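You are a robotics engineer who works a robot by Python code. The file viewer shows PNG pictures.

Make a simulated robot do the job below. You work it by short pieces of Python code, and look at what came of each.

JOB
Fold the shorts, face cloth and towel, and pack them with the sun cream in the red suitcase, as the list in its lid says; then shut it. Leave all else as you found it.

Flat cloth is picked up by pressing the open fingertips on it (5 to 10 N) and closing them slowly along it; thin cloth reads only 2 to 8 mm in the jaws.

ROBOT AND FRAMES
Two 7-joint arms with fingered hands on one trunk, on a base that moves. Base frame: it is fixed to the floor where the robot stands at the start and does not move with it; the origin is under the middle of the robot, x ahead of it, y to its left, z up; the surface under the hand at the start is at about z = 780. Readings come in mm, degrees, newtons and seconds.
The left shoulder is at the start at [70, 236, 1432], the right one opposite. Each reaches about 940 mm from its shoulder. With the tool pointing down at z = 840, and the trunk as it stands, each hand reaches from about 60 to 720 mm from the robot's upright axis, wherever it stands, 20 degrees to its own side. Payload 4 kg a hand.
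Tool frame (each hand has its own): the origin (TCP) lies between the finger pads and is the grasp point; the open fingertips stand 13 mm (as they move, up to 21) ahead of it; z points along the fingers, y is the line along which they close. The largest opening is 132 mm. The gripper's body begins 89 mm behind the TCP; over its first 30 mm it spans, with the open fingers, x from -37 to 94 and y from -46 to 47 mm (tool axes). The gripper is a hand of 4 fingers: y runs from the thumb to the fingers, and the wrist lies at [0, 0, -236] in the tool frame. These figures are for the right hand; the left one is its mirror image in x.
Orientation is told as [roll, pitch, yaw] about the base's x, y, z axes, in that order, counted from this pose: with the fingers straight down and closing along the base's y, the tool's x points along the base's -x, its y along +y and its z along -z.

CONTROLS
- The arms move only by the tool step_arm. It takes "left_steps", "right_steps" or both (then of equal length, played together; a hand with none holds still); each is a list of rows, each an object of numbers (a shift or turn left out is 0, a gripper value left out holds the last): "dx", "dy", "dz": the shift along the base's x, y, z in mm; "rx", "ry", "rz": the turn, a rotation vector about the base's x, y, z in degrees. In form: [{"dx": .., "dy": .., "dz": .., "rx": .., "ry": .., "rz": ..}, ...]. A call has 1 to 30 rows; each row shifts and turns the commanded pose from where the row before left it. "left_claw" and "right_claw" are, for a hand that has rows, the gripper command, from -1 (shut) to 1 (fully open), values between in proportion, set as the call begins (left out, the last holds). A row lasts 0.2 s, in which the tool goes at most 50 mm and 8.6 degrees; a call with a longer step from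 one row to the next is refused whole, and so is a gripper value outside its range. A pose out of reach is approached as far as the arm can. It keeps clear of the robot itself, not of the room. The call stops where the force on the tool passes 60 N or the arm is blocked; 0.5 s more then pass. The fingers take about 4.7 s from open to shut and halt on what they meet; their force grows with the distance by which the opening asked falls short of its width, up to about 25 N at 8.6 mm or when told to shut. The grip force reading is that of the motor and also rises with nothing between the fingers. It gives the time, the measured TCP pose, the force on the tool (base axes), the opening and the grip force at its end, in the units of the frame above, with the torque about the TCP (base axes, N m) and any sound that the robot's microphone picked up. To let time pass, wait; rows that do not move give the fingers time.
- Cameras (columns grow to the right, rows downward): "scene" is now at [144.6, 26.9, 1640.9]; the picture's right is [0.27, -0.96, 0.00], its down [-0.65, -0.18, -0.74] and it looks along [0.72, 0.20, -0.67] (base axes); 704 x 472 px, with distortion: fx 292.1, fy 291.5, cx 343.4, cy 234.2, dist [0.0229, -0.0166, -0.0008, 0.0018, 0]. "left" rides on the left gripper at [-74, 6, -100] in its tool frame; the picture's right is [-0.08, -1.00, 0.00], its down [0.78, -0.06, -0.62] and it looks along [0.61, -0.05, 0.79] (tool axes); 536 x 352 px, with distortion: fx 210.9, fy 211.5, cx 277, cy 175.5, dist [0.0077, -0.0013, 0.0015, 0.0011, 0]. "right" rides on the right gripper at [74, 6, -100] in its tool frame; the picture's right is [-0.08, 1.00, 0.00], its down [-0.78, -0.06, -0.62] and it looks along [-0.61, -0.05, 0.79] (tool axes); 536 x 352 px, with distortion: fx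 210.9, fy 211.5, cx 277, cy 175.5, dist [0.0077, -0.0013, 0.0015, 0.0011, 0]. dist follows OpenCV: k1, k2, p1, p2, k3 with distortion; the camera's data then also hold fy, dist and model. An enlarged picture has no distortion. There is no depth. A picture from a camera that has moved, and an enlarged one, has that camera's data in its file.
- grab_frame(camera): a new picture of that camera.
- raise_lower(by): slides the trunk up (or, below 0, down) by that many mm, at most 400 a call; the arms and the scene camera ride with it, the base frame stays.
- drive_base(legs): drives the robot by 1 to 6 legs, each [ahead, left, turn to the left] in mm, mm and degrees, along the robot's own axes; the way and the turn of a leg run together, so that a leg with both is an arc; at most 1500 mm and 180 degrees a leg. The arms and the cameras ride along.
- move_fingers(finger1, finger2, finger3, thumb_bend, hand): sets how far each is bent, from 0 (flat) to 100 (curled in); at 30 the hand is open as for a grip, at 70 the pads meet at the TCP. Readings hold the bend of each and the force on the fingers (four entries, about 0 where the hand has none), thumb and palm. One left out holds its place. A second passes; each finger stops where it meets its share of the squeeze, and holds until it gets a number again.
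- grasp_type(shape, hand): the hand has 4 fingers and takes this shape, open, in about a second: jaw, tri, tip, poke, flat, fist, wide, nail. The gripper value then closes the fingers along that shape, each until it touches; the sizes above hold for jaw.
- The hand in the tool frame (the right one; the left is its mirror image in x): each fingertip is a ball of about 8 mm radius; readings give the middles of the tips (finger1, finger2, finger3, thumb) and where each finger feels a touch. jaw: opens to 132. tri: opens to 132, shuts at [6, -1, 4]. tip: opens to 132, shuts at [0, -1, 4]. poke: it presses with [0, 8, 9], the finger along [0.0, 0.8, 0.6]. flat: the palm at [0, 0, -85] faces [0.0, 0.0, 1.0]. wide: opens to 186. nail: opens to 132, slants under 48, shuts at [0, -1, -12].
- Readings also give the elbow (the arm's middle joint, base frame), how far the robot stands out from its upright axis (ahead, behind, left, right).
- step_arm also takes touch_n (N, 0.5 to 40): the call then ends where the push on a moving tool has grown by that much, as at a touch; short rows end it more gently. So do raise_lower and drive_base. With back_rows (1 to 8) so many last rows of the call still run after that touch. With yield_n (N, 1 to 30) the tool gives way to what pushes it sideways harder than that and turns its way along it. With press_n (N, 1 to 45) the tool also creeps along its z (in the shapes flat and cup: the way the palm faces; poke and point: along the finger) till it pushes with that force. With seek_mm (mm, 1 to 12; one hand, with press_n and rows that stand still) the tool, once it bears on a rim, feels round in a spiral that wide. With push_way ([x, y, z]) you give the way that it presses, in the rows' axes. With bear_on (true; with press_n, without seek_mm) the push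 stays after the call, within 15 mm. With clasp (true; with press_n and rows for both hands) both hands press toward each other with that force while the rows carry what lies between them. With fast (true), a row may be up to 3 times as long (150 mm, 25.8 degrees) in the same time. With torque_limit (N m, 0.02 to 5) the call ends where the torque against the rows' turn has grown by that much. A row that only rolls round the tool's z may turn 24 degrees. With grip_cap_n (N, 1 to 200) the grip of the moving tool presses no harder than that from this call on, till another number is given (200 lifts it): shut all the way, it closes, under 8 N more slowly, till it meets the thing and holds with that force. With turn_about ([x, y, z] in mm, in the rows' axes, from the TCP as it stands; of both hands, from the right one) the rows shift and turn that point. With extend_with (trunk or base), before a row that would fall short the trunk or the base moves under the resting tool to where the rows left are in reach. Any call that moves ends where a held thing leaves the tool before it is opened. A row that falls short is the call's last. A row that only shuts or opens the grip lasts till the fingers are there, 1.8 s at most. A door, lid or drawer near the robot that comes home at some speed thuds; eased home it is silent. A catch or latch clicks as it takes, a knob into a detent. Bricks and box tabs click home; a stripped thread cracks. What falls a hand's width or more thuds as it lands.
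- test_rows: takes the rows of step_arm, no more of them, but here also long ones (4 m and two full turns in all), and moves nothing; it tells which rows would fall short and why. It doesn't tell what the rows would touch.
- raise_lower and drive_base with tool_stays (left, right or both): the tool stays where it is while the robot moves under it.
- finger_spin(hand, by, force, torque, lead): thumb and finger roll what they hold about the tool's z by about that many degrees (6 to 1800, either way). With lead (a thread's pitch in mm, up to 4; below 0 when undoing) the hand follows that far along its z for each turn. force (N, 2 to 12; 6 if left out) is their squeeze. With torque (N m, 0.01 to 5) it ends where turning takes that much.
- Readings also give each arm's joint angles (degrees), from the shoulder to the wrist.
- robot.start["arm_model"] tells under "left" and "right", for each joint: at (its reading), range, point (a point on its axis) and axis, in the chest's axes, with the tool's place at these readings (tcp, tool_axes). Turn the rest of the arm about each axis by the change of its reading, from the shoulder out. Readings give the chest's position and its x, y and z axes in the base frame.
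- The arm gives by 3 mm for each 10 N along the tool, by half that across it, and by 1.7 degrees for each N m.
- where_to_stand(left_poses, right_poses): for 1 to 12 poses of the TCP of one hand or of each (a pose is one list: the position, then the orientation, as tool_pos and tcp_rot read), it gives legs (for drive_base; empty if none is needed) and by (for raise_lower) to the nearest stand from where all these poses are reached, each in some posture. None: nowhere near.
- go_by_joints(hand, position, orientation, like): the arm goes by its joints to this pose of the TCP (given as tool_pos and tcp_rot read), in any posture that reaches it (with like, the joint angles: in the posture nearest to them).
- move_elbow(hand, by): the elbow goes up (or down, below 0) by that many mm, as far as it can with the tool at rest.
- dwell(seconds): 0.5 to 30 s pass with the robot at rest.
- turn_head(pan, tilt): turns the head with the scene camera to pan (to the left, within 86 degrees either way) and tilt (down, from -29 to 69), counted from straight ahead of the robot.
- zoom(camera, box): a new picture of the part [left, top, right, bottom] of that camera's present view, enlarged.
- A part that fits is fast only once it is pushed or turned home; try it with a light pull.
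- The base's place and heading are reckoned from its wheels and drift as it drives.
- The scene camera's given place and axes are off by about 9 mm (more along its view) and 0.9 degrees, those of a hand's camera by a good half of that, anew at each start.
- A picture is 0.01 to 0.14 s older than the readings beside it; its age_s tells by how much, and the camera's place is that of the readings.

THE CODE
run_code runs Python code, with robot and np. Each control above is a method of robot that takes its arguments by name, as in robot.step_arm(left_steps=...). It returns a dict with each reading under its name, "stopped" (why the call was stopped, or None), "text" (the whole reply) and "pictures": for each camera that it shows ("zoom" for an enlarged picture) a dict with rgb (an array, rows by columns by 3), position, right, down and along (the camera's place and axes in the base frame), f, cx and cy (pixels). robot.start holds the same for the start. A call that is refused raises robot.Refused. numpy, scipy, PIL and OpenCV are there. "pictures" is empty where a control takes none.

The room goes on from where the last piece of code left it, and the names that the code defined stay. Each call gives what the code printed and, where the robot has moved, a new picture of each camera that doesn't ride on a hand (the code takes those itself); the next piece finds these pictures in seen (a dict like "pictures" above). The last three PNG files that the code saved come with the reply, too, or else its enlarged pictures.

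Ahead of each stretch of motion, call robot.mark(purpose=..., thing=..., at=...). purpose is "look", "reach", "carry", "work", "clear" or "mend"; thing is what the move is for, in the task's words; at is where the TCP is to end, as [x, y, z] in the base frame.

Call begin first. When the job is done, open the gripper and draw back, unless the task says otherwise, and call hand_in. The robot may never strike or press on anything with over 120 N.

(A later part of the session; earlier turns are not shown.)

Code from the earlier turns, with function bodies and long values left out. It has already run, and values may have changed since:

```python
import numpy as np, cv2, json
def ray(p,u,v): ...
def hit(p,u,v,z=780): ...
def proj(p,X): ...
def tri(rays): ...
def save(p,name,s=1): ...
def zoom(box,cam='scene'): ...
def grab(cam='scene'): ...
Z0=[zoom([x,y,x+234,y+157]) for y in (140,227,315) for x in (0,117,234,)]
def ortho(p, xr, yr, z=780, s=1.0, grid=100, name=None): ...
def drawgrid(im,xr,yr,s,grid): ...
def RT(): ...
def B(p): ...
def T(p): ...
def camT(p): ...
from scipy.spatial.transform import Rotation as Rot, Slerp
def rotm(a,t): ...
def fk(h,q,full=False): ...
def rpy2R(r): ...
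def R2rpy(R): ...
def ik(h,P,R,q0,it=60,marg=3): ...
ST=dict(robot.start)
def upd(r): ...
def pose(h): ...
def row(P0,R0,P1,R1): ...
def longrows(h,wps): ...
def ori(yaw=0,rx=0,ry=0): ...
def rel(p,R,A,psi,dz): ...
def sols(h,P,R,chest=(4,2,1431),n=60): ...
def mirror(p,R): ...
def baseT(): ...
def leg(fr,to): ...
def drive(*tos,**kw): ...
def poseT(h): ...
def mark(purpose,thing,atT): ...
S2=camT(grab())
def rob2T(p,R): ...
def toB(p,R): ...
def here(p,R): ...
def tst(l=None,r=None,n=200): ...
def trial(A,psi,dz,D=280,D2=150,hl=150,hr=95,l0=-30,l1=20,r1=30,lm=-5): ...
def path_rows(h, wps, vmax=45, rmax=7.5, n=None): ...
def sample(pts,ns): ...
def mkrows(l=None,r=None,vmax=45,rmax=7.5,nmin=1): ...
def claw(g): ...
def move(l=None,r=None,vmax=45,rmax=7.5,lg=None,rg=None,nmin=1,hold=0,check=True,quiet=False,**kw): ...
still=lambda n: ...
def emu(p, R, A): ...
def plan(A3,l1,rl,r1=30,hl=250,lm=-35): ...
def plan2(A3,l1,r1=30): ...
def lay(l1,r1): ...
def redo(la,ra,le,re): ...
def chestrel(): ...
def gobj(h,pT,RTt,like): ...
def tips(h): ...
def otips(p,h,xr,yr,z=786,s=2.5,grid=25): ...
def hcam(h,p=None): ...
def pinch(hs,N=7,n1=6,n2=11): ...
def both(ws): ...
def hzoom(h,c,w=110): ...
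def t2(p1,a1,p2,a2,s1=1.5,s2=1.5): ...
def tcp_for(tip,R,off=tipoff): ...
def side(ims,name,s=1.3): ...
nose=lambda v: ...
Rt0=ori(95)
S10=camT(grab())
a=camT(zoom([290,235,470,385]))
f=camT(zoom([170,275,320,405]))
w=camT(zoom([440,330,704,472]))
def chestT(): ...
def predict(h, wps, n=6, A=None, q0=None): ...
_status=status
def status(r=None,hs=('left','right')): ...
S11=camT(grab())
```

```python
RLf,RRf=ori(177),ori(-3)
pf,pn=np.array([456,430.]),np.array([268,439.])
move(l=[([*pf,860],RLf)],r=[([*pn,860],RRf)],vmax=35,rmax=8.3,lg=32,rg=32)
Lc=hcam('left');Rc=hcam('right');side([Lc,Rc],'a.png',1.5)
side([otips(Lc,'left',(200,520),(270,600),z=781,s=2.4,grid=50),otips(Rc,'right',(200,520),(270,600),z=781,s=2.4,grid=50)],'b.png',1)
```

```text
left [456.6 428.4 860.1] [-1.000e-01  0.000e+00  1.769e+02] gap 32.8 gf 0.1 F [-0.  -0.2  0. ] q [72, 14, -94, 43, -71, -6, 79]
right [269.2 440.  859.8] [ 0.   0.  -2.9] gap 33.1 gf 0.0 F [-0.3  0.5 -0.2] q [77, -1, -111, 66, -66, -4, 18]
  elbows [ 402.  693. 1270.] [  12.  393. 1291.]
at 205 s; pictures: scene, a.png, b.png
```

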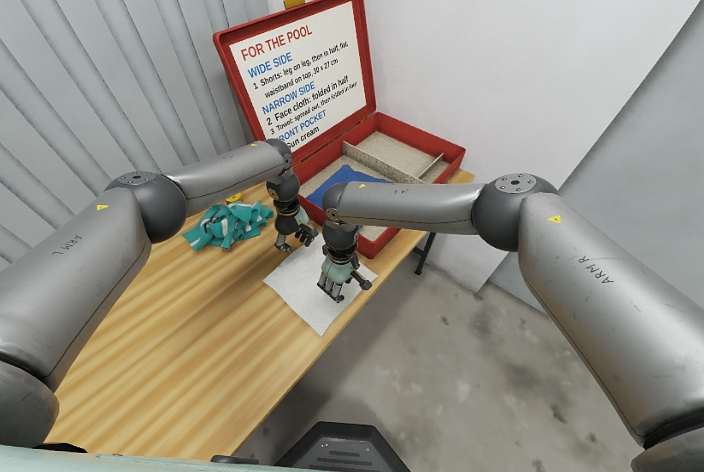

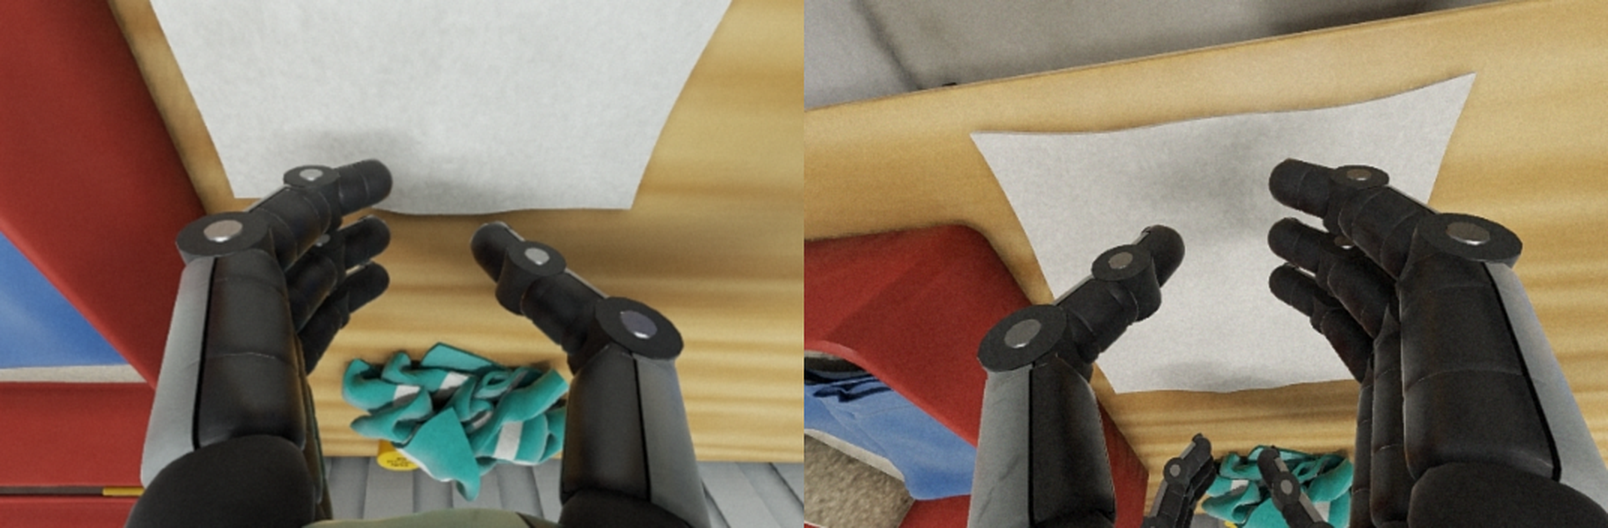

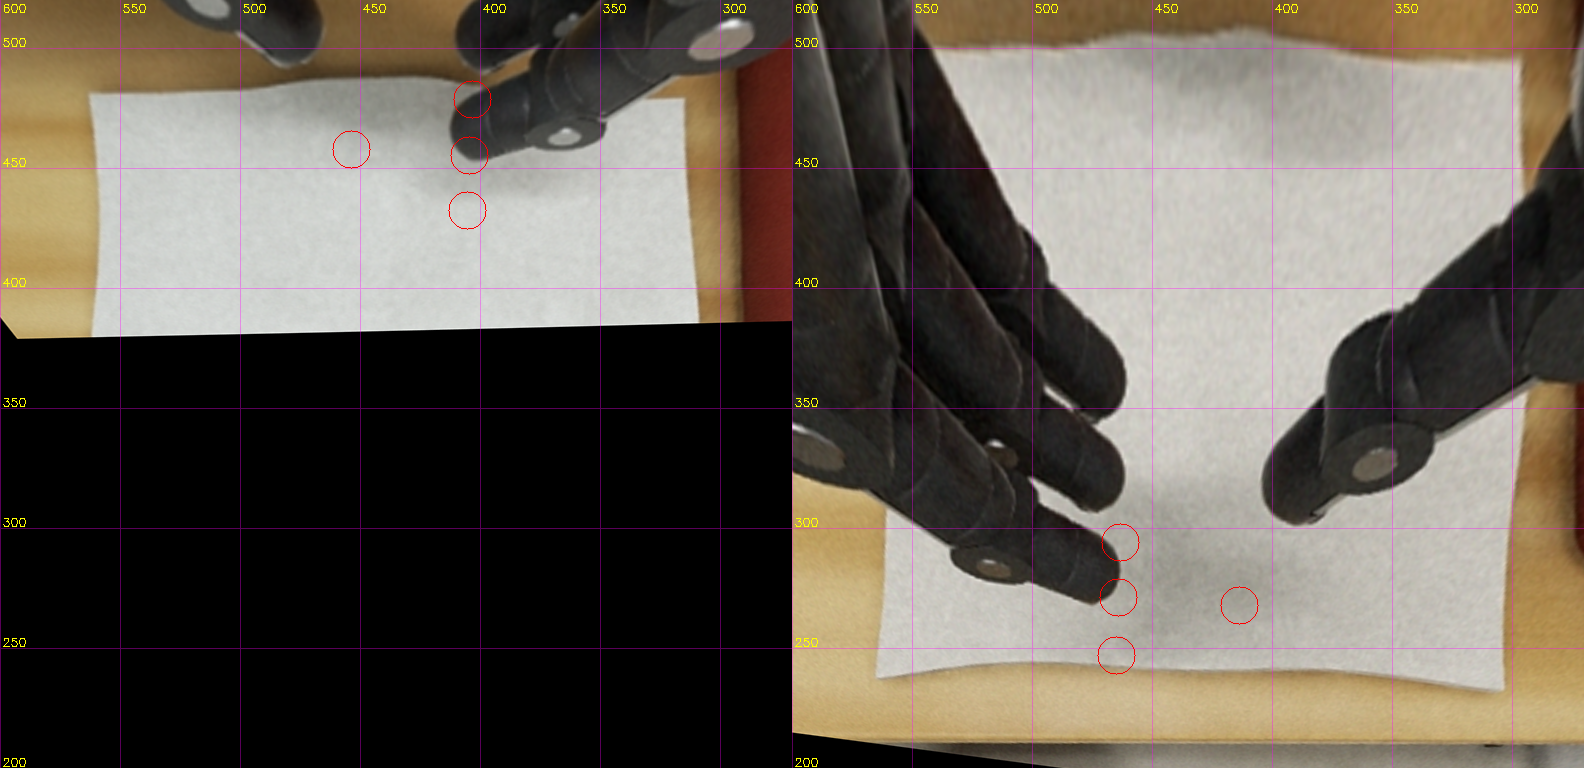

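```python
def tiltY(R,deg): return R@rotm([1,0,0],np.radians(-deg))   # fingers' side up, thumb down
RLp,RRp=tiltY(RLf,2),tiltY(RRf,2);print(RLp[2,1],RRp[2,1])
pf,pn=np.array([459,436.]),np.array([269,434.])
move(l=[([*pf,796],RLp)],r=[([*pn,802],RRp)],vmax=22,quiet=True)
mark('work','face cloth',[459,436,960])
pinch(('left','right'),N=7,n1=5,n2=8)
Lc=hcam('left');Rc=hcam('right');side([Lc,Rc],'a.png',1.5)
move(l=[([*(pf-[1,0]),830],RLf)],r=[([*(pn+[1,0]),834],RRf)],vmax=14)
Lc=hcam('left');Rc=hcam('right');side([Lc,Rc],'b.png',1.5)
```

```text
0.03489949670250097 0.03489949670250097
left [458.6 436.3 790.4] [  1.7   0.  177.1] gap 32.8 gf 0.1 F [0.1 1.  7.8] q [66, 10, -96, 31, -62, -3, 72]
right [268.6 432.8 798.5] [ 1.6  0.1 -3.4] gap 31.6 gf 0.1 F [-0.  -0.2  7.8] q [71, -4, -114, 53, -60, -1, 11]
  elbows [ 373.  686. 1232.] [  21.  419. 1253.]
stopped: None {'left_mean force': [0.15, 0.38, 3.62], 'right_mean force': [-0.07, -0.09, 4.35]}
left [457.  435.3 790.5] [  2.   -0.2 177.2] gap 0.0 gf 24.6 F [-2.8 -0.1  6.7] q [66, 10, -96, 31, -62, -3, 72]
right [270.  433.1 797.4] [ 1.8 -0.2 -3. ] gap 0.0 gf 25.3 F [1.4 0.7 7.9] q [71, -4, -114, 53, -60, -1, 10]
  elbows [ 374.  688. 1231.] [  21.  419. 1252.]
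stopped: None {'left_mean force': [-2.37, -1.04, 6.64], 'right_mean force': [1.85, 1.13, 6.18]}
left [[-22.3, 0.8, 4.8], [0.3, 8.2, 5.4], [23.6, -10.9, -0.9], [-0.5, -11.0, 2.9]]
right [[22.9, -8.2, -0.2], [-0.4, 7.8, 4.9], [-22.4, -0.9, 4.2], [0.2, -10.7, 2.9]]
left [457.2 436.6 826.8] [2.000e-01 1.000e-01 1.772e+02] gap 0.0 gf 24.7 F [-3.2 -1.1  0. ] q [69, 13, -94, 40, -68, -7, 76]
right [269.6 434.3 831.1] [ 0.2  0.2 -2.9] gap 0.0 gf 25.0 F [ 2.9  0.8 -0.7] q [74, -2, -112, 60, -64, -4, 14]
  elbows [ 395.  695. 1251.] [  16.  404. 1273.]
at 212 s; pictures: scene, a.png, b.png
```

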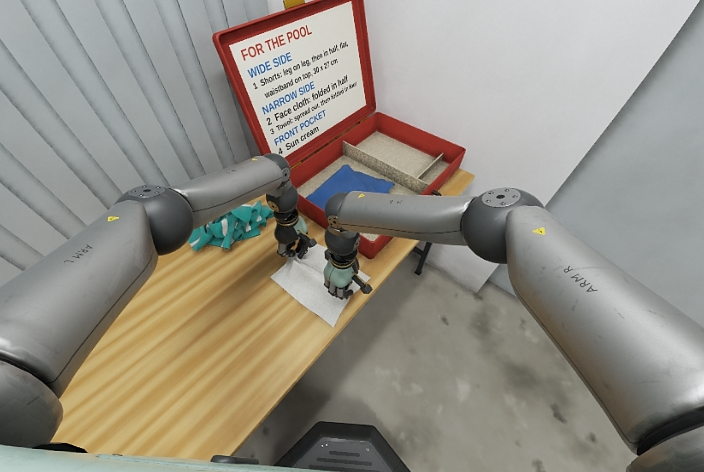

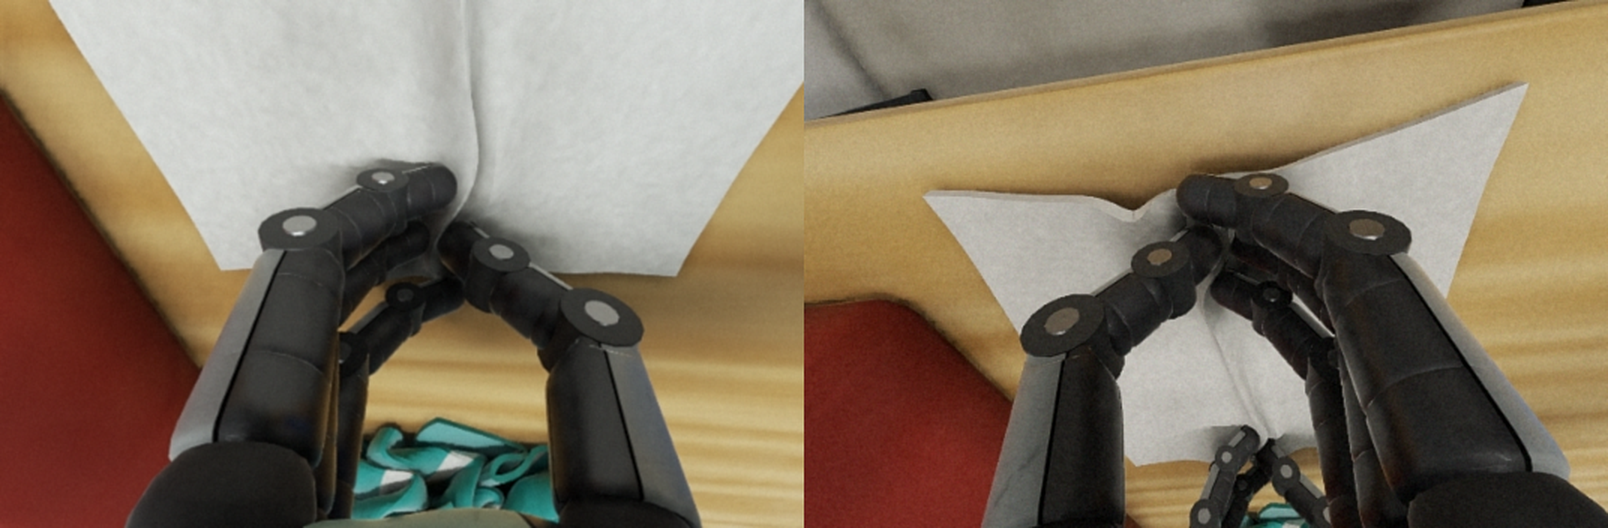

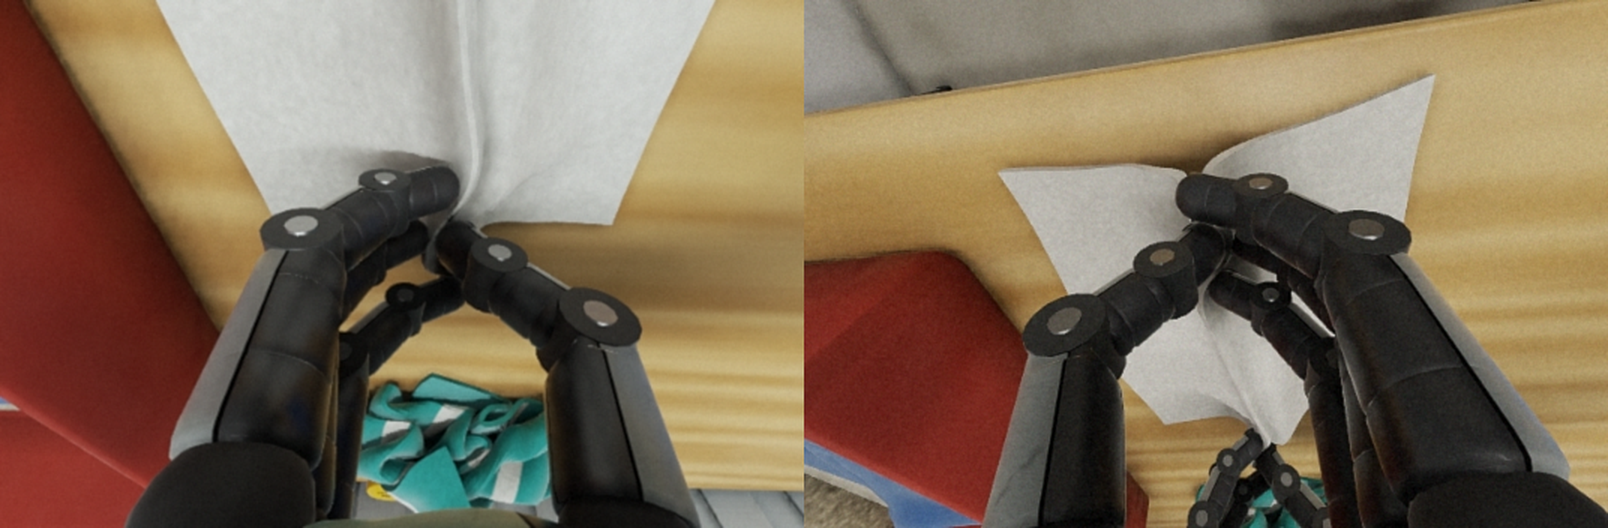

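```python
mark('carry','face cloth',[627,-140,812])
move(l=[([456,436,1018],RLf)],r=[([271,434.3,1022],RRf)],vmax=32)
Lc=hcam('left');Rc=hcam('right');side([Lc,Rc],'a.png',1.5)
a=camT(zoom([250,170,430,300]));save(a,'b.png',1.4)
for A in [(110,230,-53.5),(110,200,-53.5),(130,230,-60),(90,200,-50)]:
  for nm,ws in (('toL',[(-262,1018),(-262,935),(-215,885),(-140,812)]),('toR',[(-115,1018),(-115,935),(-165,885),(-245,812)])):
    L=[([626,v,z],RLf) for v,z in ws];Rr=[([441,v,z+4],RRf) for v,z in ws]
    print(A,nm,tst([emu(*x,A) for x in L],[emu(*x,A) for x in Rr],110),[int(e[1]) for e,_,_ in predict('right',Rr,A=A)])
```

```text
left [ 456.7  437.5 1019. ] [  0.2   0.2 176.9] gap 0.0 gf 24.5 F [-2.4 -0.4 -0.4] q [93, 23, -105, 68, -78, 7, 96]
right [ 269.4  434.5 1022.9] [-0.1  0.1 -3.3] gap 0.0 gf 25.1 F [ 2.5  0.8 -0.3] q [100, 2, -111, 84, -70, 12, 31]
  elbows [ 448.  721. 1388.] [   2.  374. 1425.]
(110, 230, -53.5) toL ['every row is in reach'] [-243, -236, -225, -191]
(110, 230, -53.5) toR ['left hand would fall short: row 4 (row 4: joint 3 at its end (1 is at the shoulder); short by 25.0 mm and 0.0 '] [-223, -216, -218, -196]
(110, 200, -53.5) toL ['every row is in reach'] [-272, -265, -252, -214]
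(110, 200, -53.5) toR ['every row is in reach'] [-244, -236, -241, -228]
(130, 230, -60) toL ['every row is in reach'] [-223, -216, -207, -175]
(130, 230, -60) toR ['every row is in reach'] [-209, -202, -202, -174]
(90, 200, -50) toL ['every row is in reach'] [-275, -268, -253, -213]
(90, 200, -50) toR ['left hand would fall short: row 4 (row 4: joint 3 at its end (1 is at the shoulder); short by 24.0 mm and 0.0 '] [-245, -237, -242, -229]
at 215 s; pictures: scene, a.png, b.png
```

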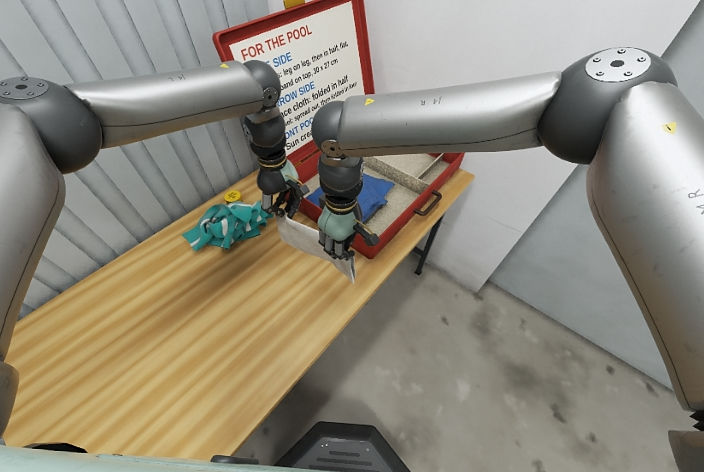

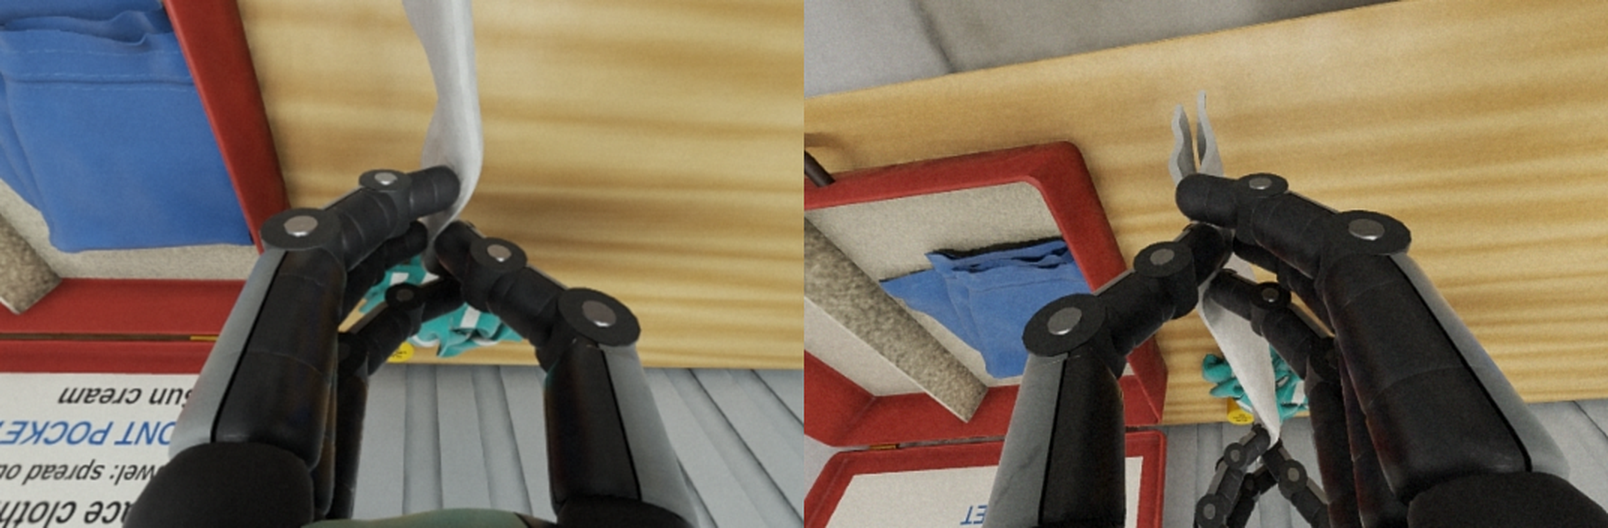

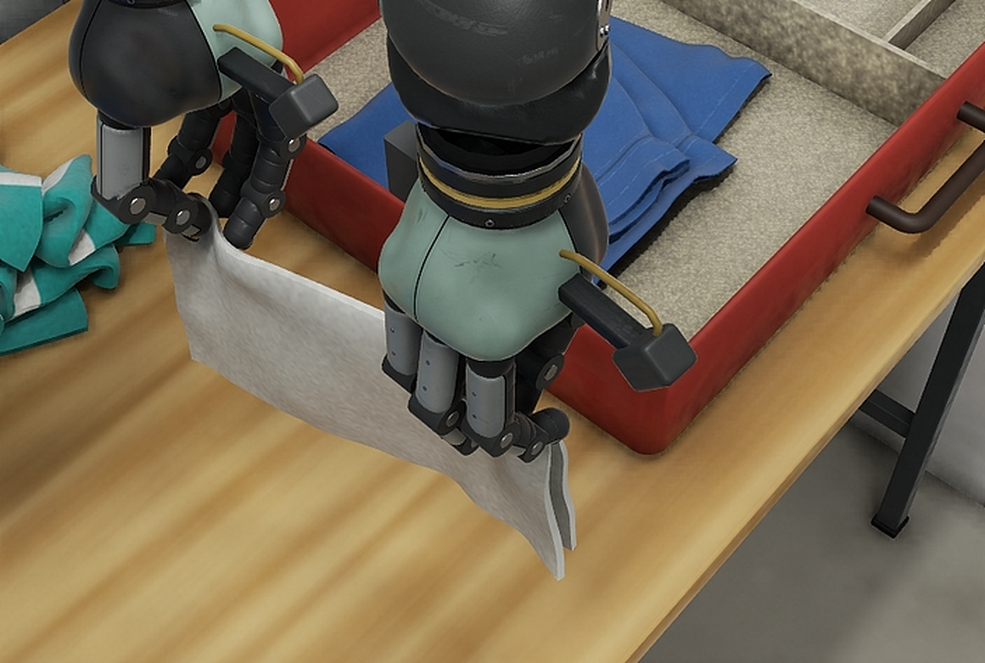

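```python
drive((122,228,-56));status()
S12=camT(grab());Lc=hcam('left');Rc=hcam('right');side([Lc,Rc],'a.png',1.5)
side([ortho(p,(250,750),(-380,0),z=789,s=1.4,grid=50) for p in (Lc,Rc,S12)],'b.png',1)
```

```text
drive [[609.7, -199.1, -2.5]] -> [112.7 245.7 -56.8] None
left [ 612.3 -186.8 1019.4] [2.000e-01 1.000e-01 1.735e+02] gap 0.0 gf 25.4 F [-2.8 -0.7 -0.2] q [93, 23, -105, 68, -78, 8, 96]
right [ 425.  -178.2 1023.3] [-0.1  0.1 -6.7] gap 0.0 gf 25.4 F [ 2.8  0.5 -0.5] q [100, 2, -111, 84, -70, 12, 31]
  elbows [ 620.   96. 1389.] [ 155. -224. 1425.]
at 219 s; pictures: scene, a.png, b.png
```

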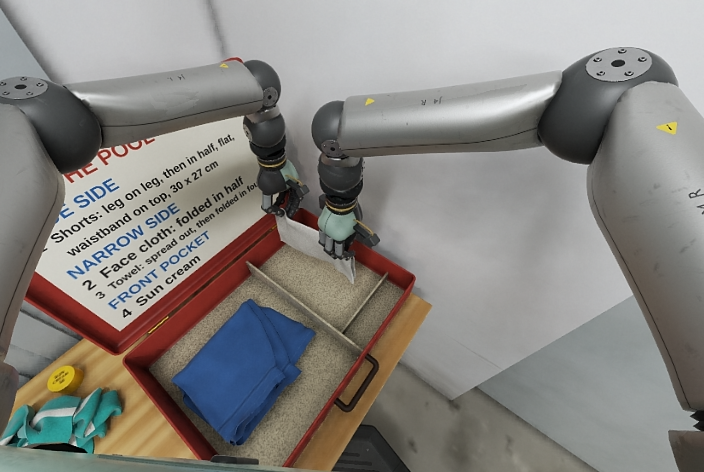

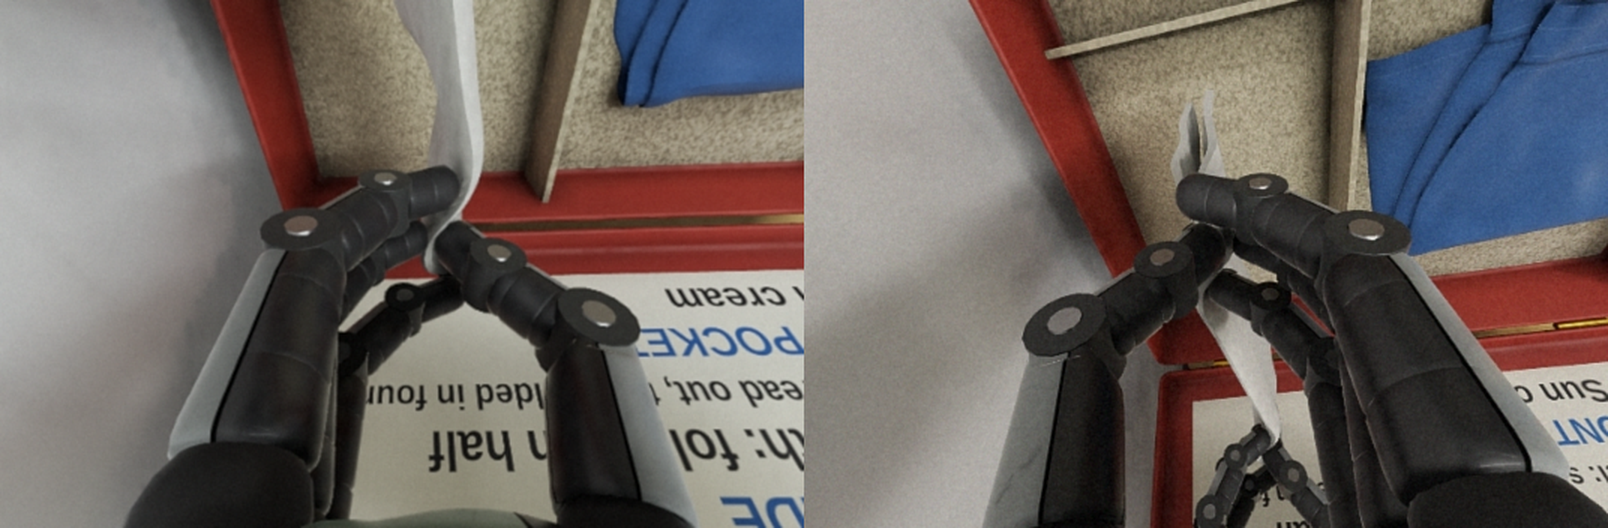

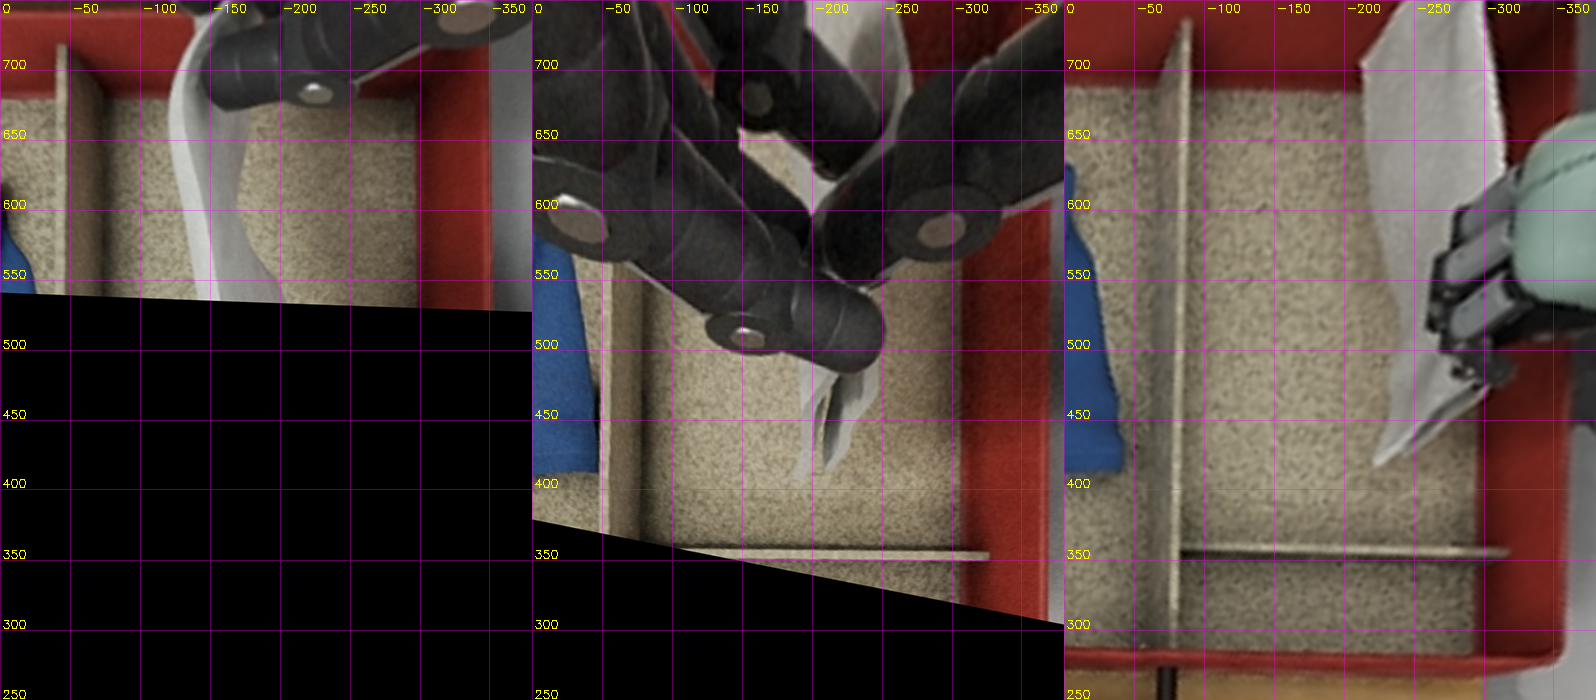

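```python
RLf,RRf=ori(178),ori(-2)
def nar(ws,uf=611.5,un=426): return dict(l=[([uf,v,z],RLf) for v,z in ws],r=[([un,v-2,z+5],RRf) for v,z in ws])
w=nar([(-240,965),(-272,928),(-262,906),(-230,876),(-186,842),(-146,812)])
print([e.round().tolist() for e,_,_ in predict('right',w['r'])],tst([toB(*x) for x in w['l']],[toB(*x) for x in w['r']]))
move(l=w['l'][:1],r=w['r'][:1],vmax=25)
assert T(ST['right_elbow'])[1]>-262
move(l=w['l'][1:],r=w['r'][1:],vmax=16)
S12=camT(grab());Lc=hcam('left');Rc=hcam('right');side([Lc,Rc],'a.png',1.5)
```

```text
[[162.0, -223.0, 1392.0], [170.0, -217.0, 1365.0], [174.0, -213.0, 1351.0], [178.0, -207.0, 1333.0], [185.0, -196.0, 1310.0], [193.0, -181.0, 1288.0]] ['every row is in reach']
left [ 610.7 -243.   964.1] [1.00e-01 0.00e+00 1.78e+02] gap 0.0 gf 25.0 F [-2.5 -0.5 -0.1] q [89, 8, -117, 45, -69, 18, 95]
right [ 425.7 -243.8  969.5] [ 0.2  0.1 -2.1] gap 0.0 gf 25.2 F [ 1.2  0.8 -0.4] q [95, 2, -118, 71, -65, 14, 16]
  elbows [ 556.   35. 1361.] [ 159. -224. 1395.]
left [ 612.3 -143.   812.9] [  0.    0.  178.2] gap 0.0 gf 24.5 F [-2.6 -0.5  0.6] q [76, 20, -117, 60, -56, 3, 98]
right [ 427.2 -146.7  817.3] [-0.3 -0.2 -1.9] gap 0.0 gf 24.8 F [ 2.4  0.7 -0.1] q [78, -7, -124, 65, -56, 1, 21]
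  elbows [ 604.   98. 1284.] [ 191. -183. 1291.]
at 225 s; pictures: scene, a.png
```

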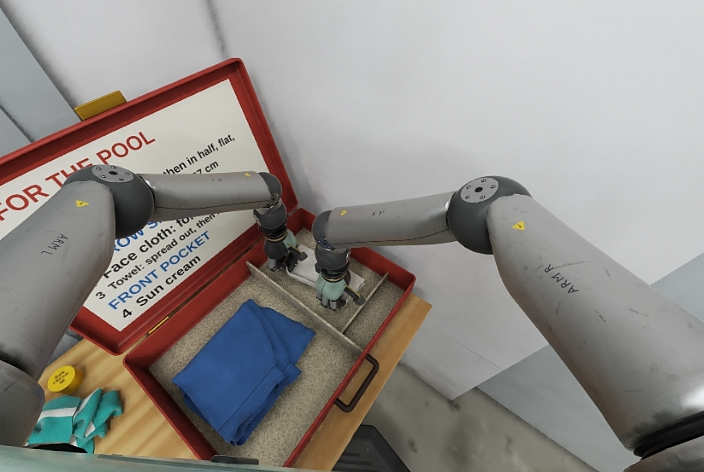

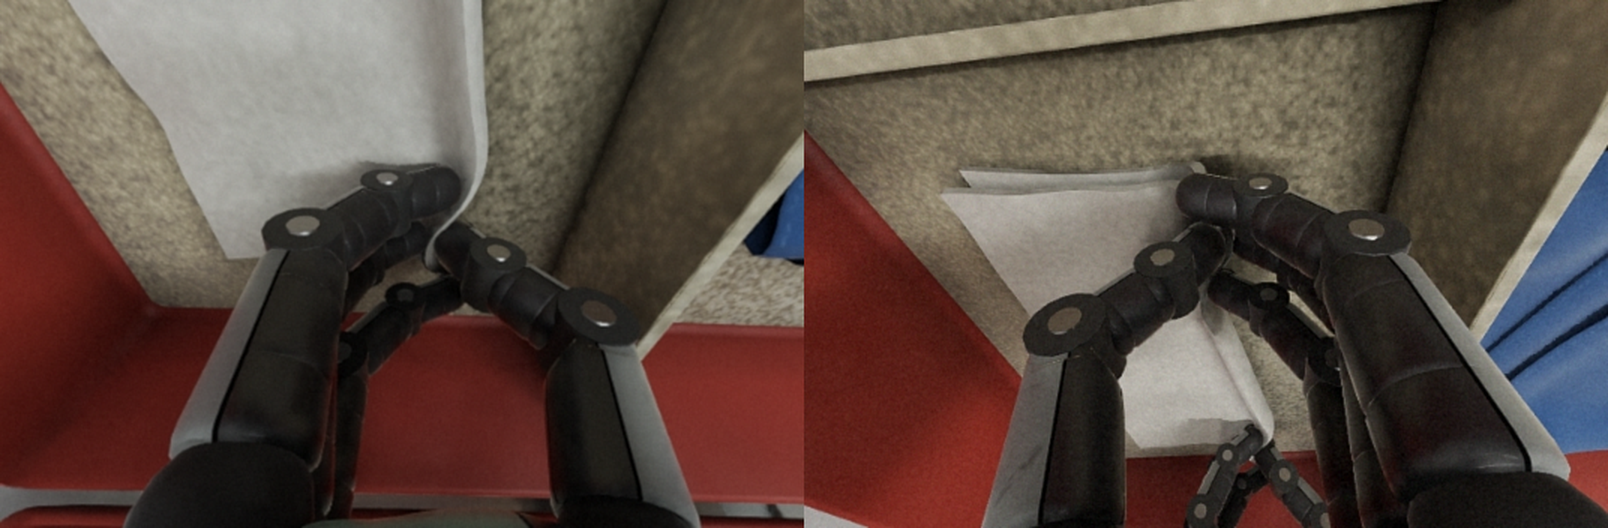

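```python
mark('clear','face cloth',[590,-60,960])
r=upd(robot.step_arm(left_steps=still(6),right_steps=still(6),left_claw=claw(30),right_claw=claw(30)))
move(l=[([612,-143,905],RLf),([585,-20,960],ori(150))],r=[([427,-146,908],RRf),([330,-110,960],ori(10))],vmax=32)
S12=camT(grab());Lc=hcam('left');Rc=hcam('right');side([Lc,Rc],'a.png',1.5)
a=camT(zoom([240,210,420,340]));save(a,'b.png',1.5)
ortho(a,(330,720),(-330,-40),z=792,s=2,grid=50,name='o0.png');
```

```text
left [585.6 -19.6 959.8] [ 0.000e+00 -1.000e-01  1.499e+02] gap 29.6 gf 0.0 F [ 0.  -0.3  0. ] q [96, 46, -118, 108, -66, -3, 88]
right [ 329.7 -109.   960. ] [ 0.   0.  10.1] gap 30.8 gf 0.0 F [-0.3 -0.1 -0.2] q [95, 10, -116, 108, -65, -3, 29]
  elbows [ 683.  220. 1391.] [ 116. -251. 1397.]
at 231 s; pictures: scene, a.png, b.png, o0.png
```

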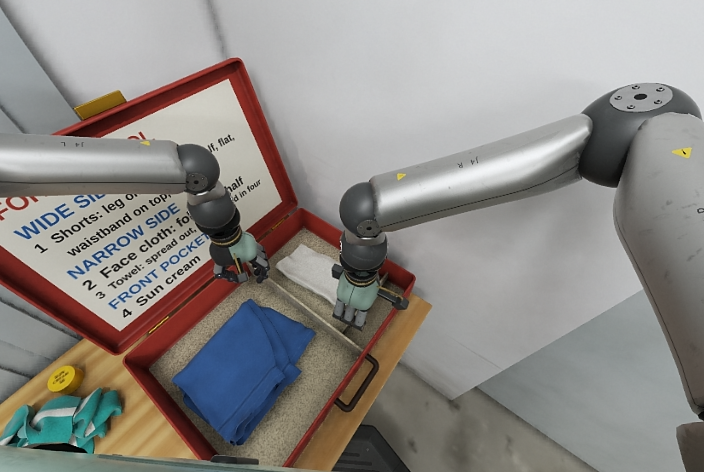

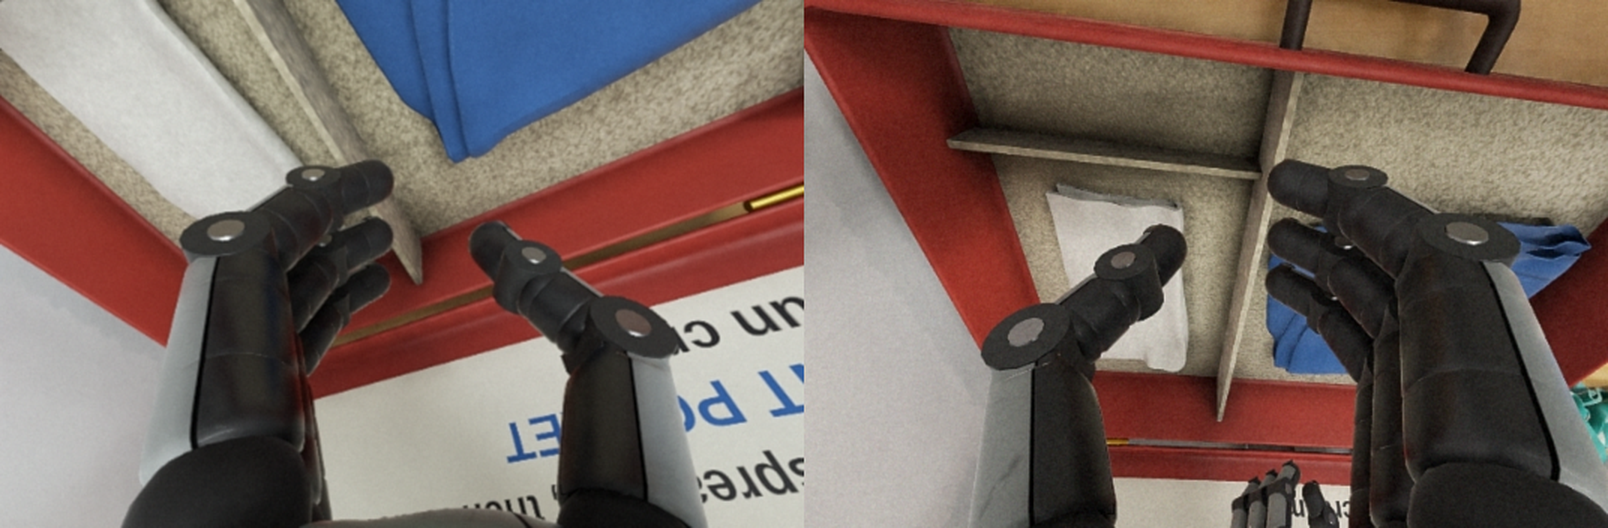

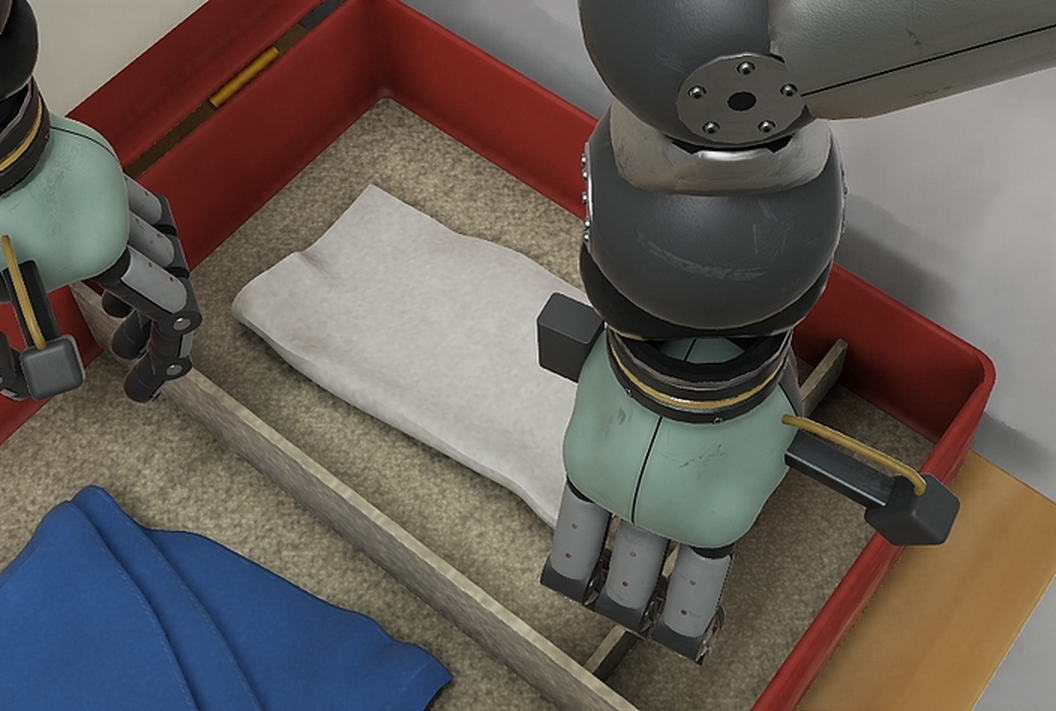

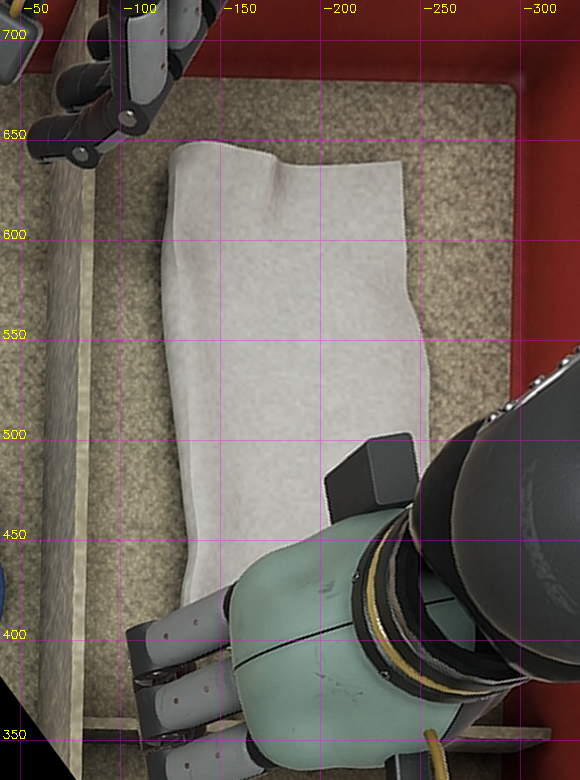

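```python
Slid=S12
mark('reach','towel',[730,560,850])
drive((20,370,-45),(70,600,0));status()
S13=camT(grab());Lc=hcam('left');Rc=hcam('right')
uv=proj(S13,[740,490,800])[0];print(uv)
a=camT(zoom([uv[0]-65,uv[1]-48,uv[0]+65,uv[1]+39]));save(a,'a.png',2)
side([Lc,Rc],'b.png',1.5)
```

```text
drive [[-155.2, 6.5, 11.8], [-42.9, 237.7, 45.0]] -> [ 74.7 593.8  -2.1] None
left [562.1 825.1 959.8] [ 1.000e-01 -2.000e-01 -1.553e+02] gap 29.6 gf 0.1 F [ 0.   0.5 -0.4] q [96, 46, -118, 108, -66, -3, 88]
right [487.  564.6 960. ] [ 0.   0.  64.9] gap 30.8 gf 0.0 F [0.2 0.  0.3] q [95, 10, -116, 108, -65, -3, 30]
  elbows [ 424. 1043. 1391.] [ 480.  308. 1396.]
[378.2013566  251.71440607]
at 235 s; pictures: scene, a.png, b.png
```

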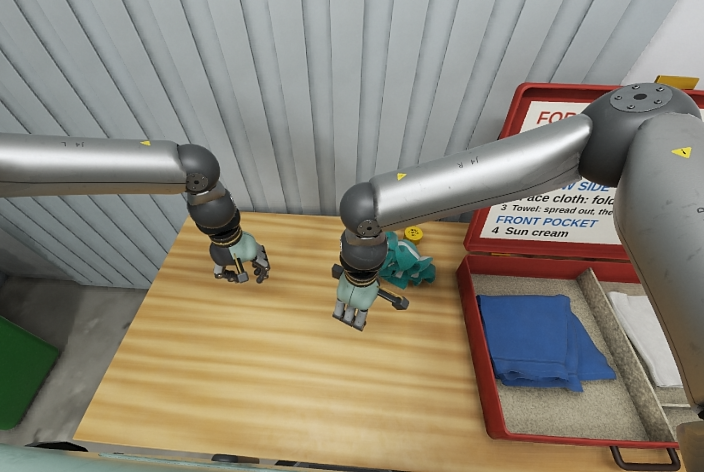

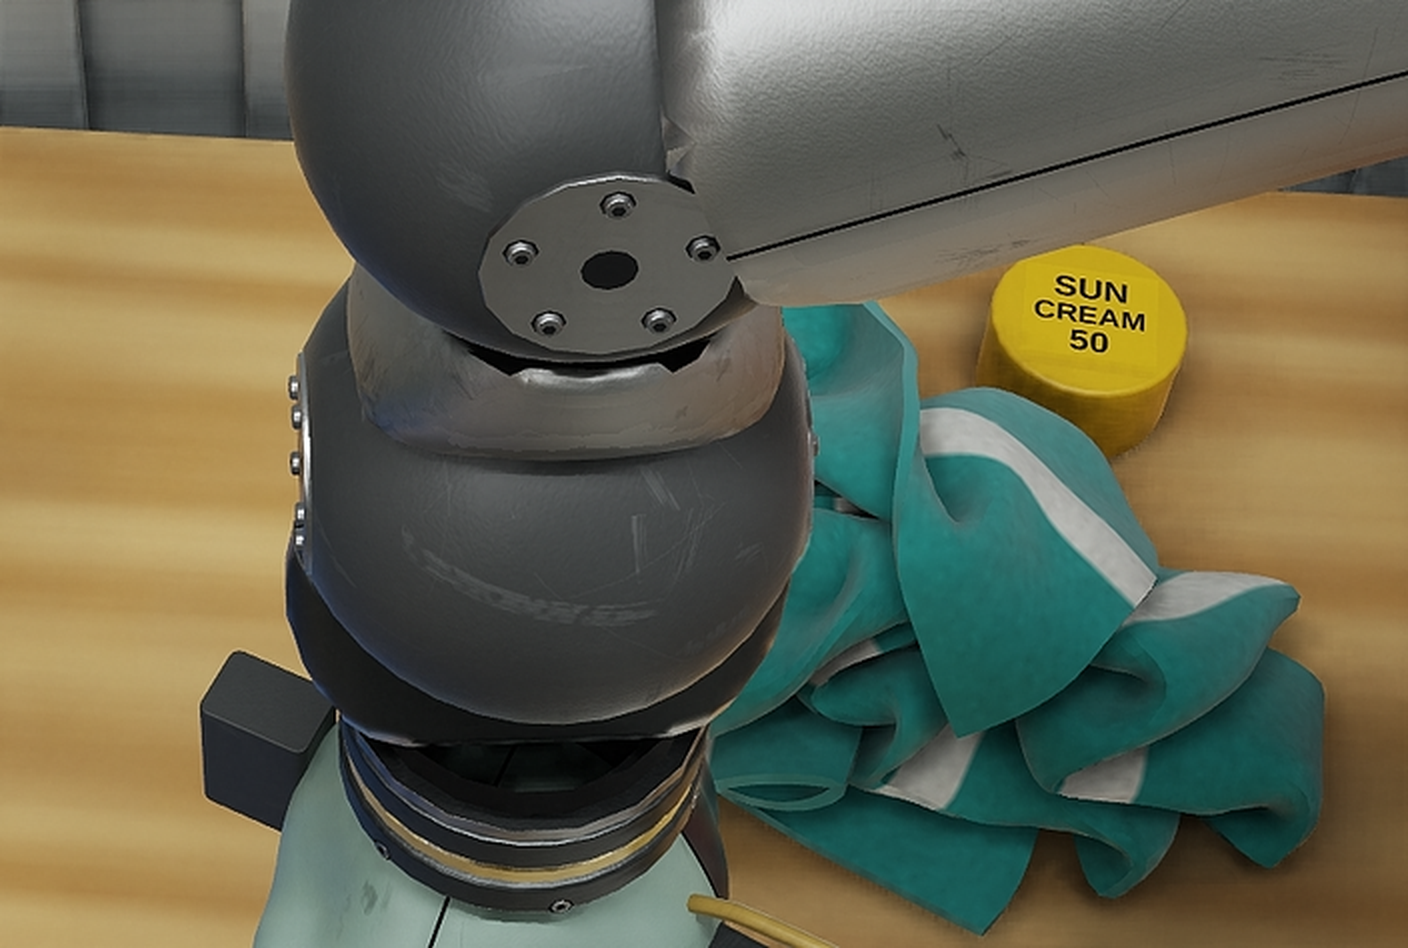

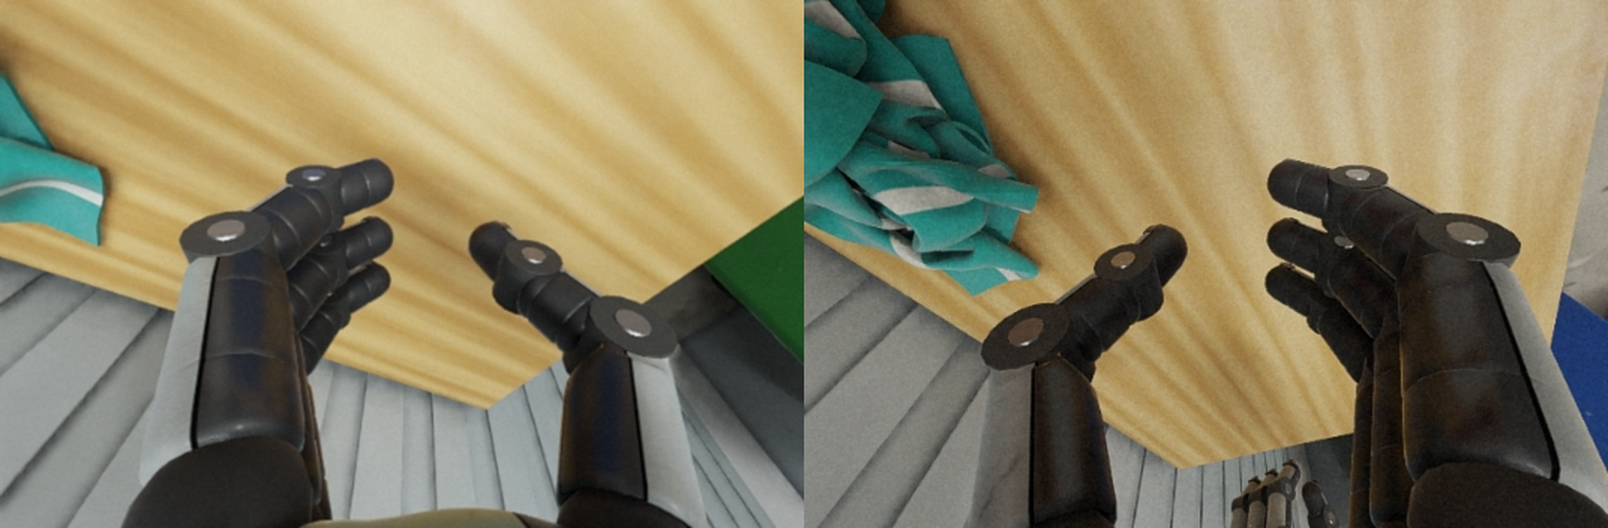

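```python
Za=a
z0=camT(Z0[4]);uv=proj(z0,[750,510,800])[0];print(uv)
x0=int(max(0,uv[0]-150));y0=int(max(0,uv[1]-110))
save(z0['rgb'][y0:y0+210,x0:x0+290],'a.png',4)
zl=hcam('left',zoom([0,50,150,180],'left'));zr=hcam('right',zoom([0,0,270,210],'right'))
side([zl,zr],'b.png',1.5)
ortho(S2,(600,900),(320,660),z=805,s=3,grid=50,name='o0.png');
```

```text
[241.59596632 207.21119478]
at 235 s; pictures: a.png, b.png, o0.png
```

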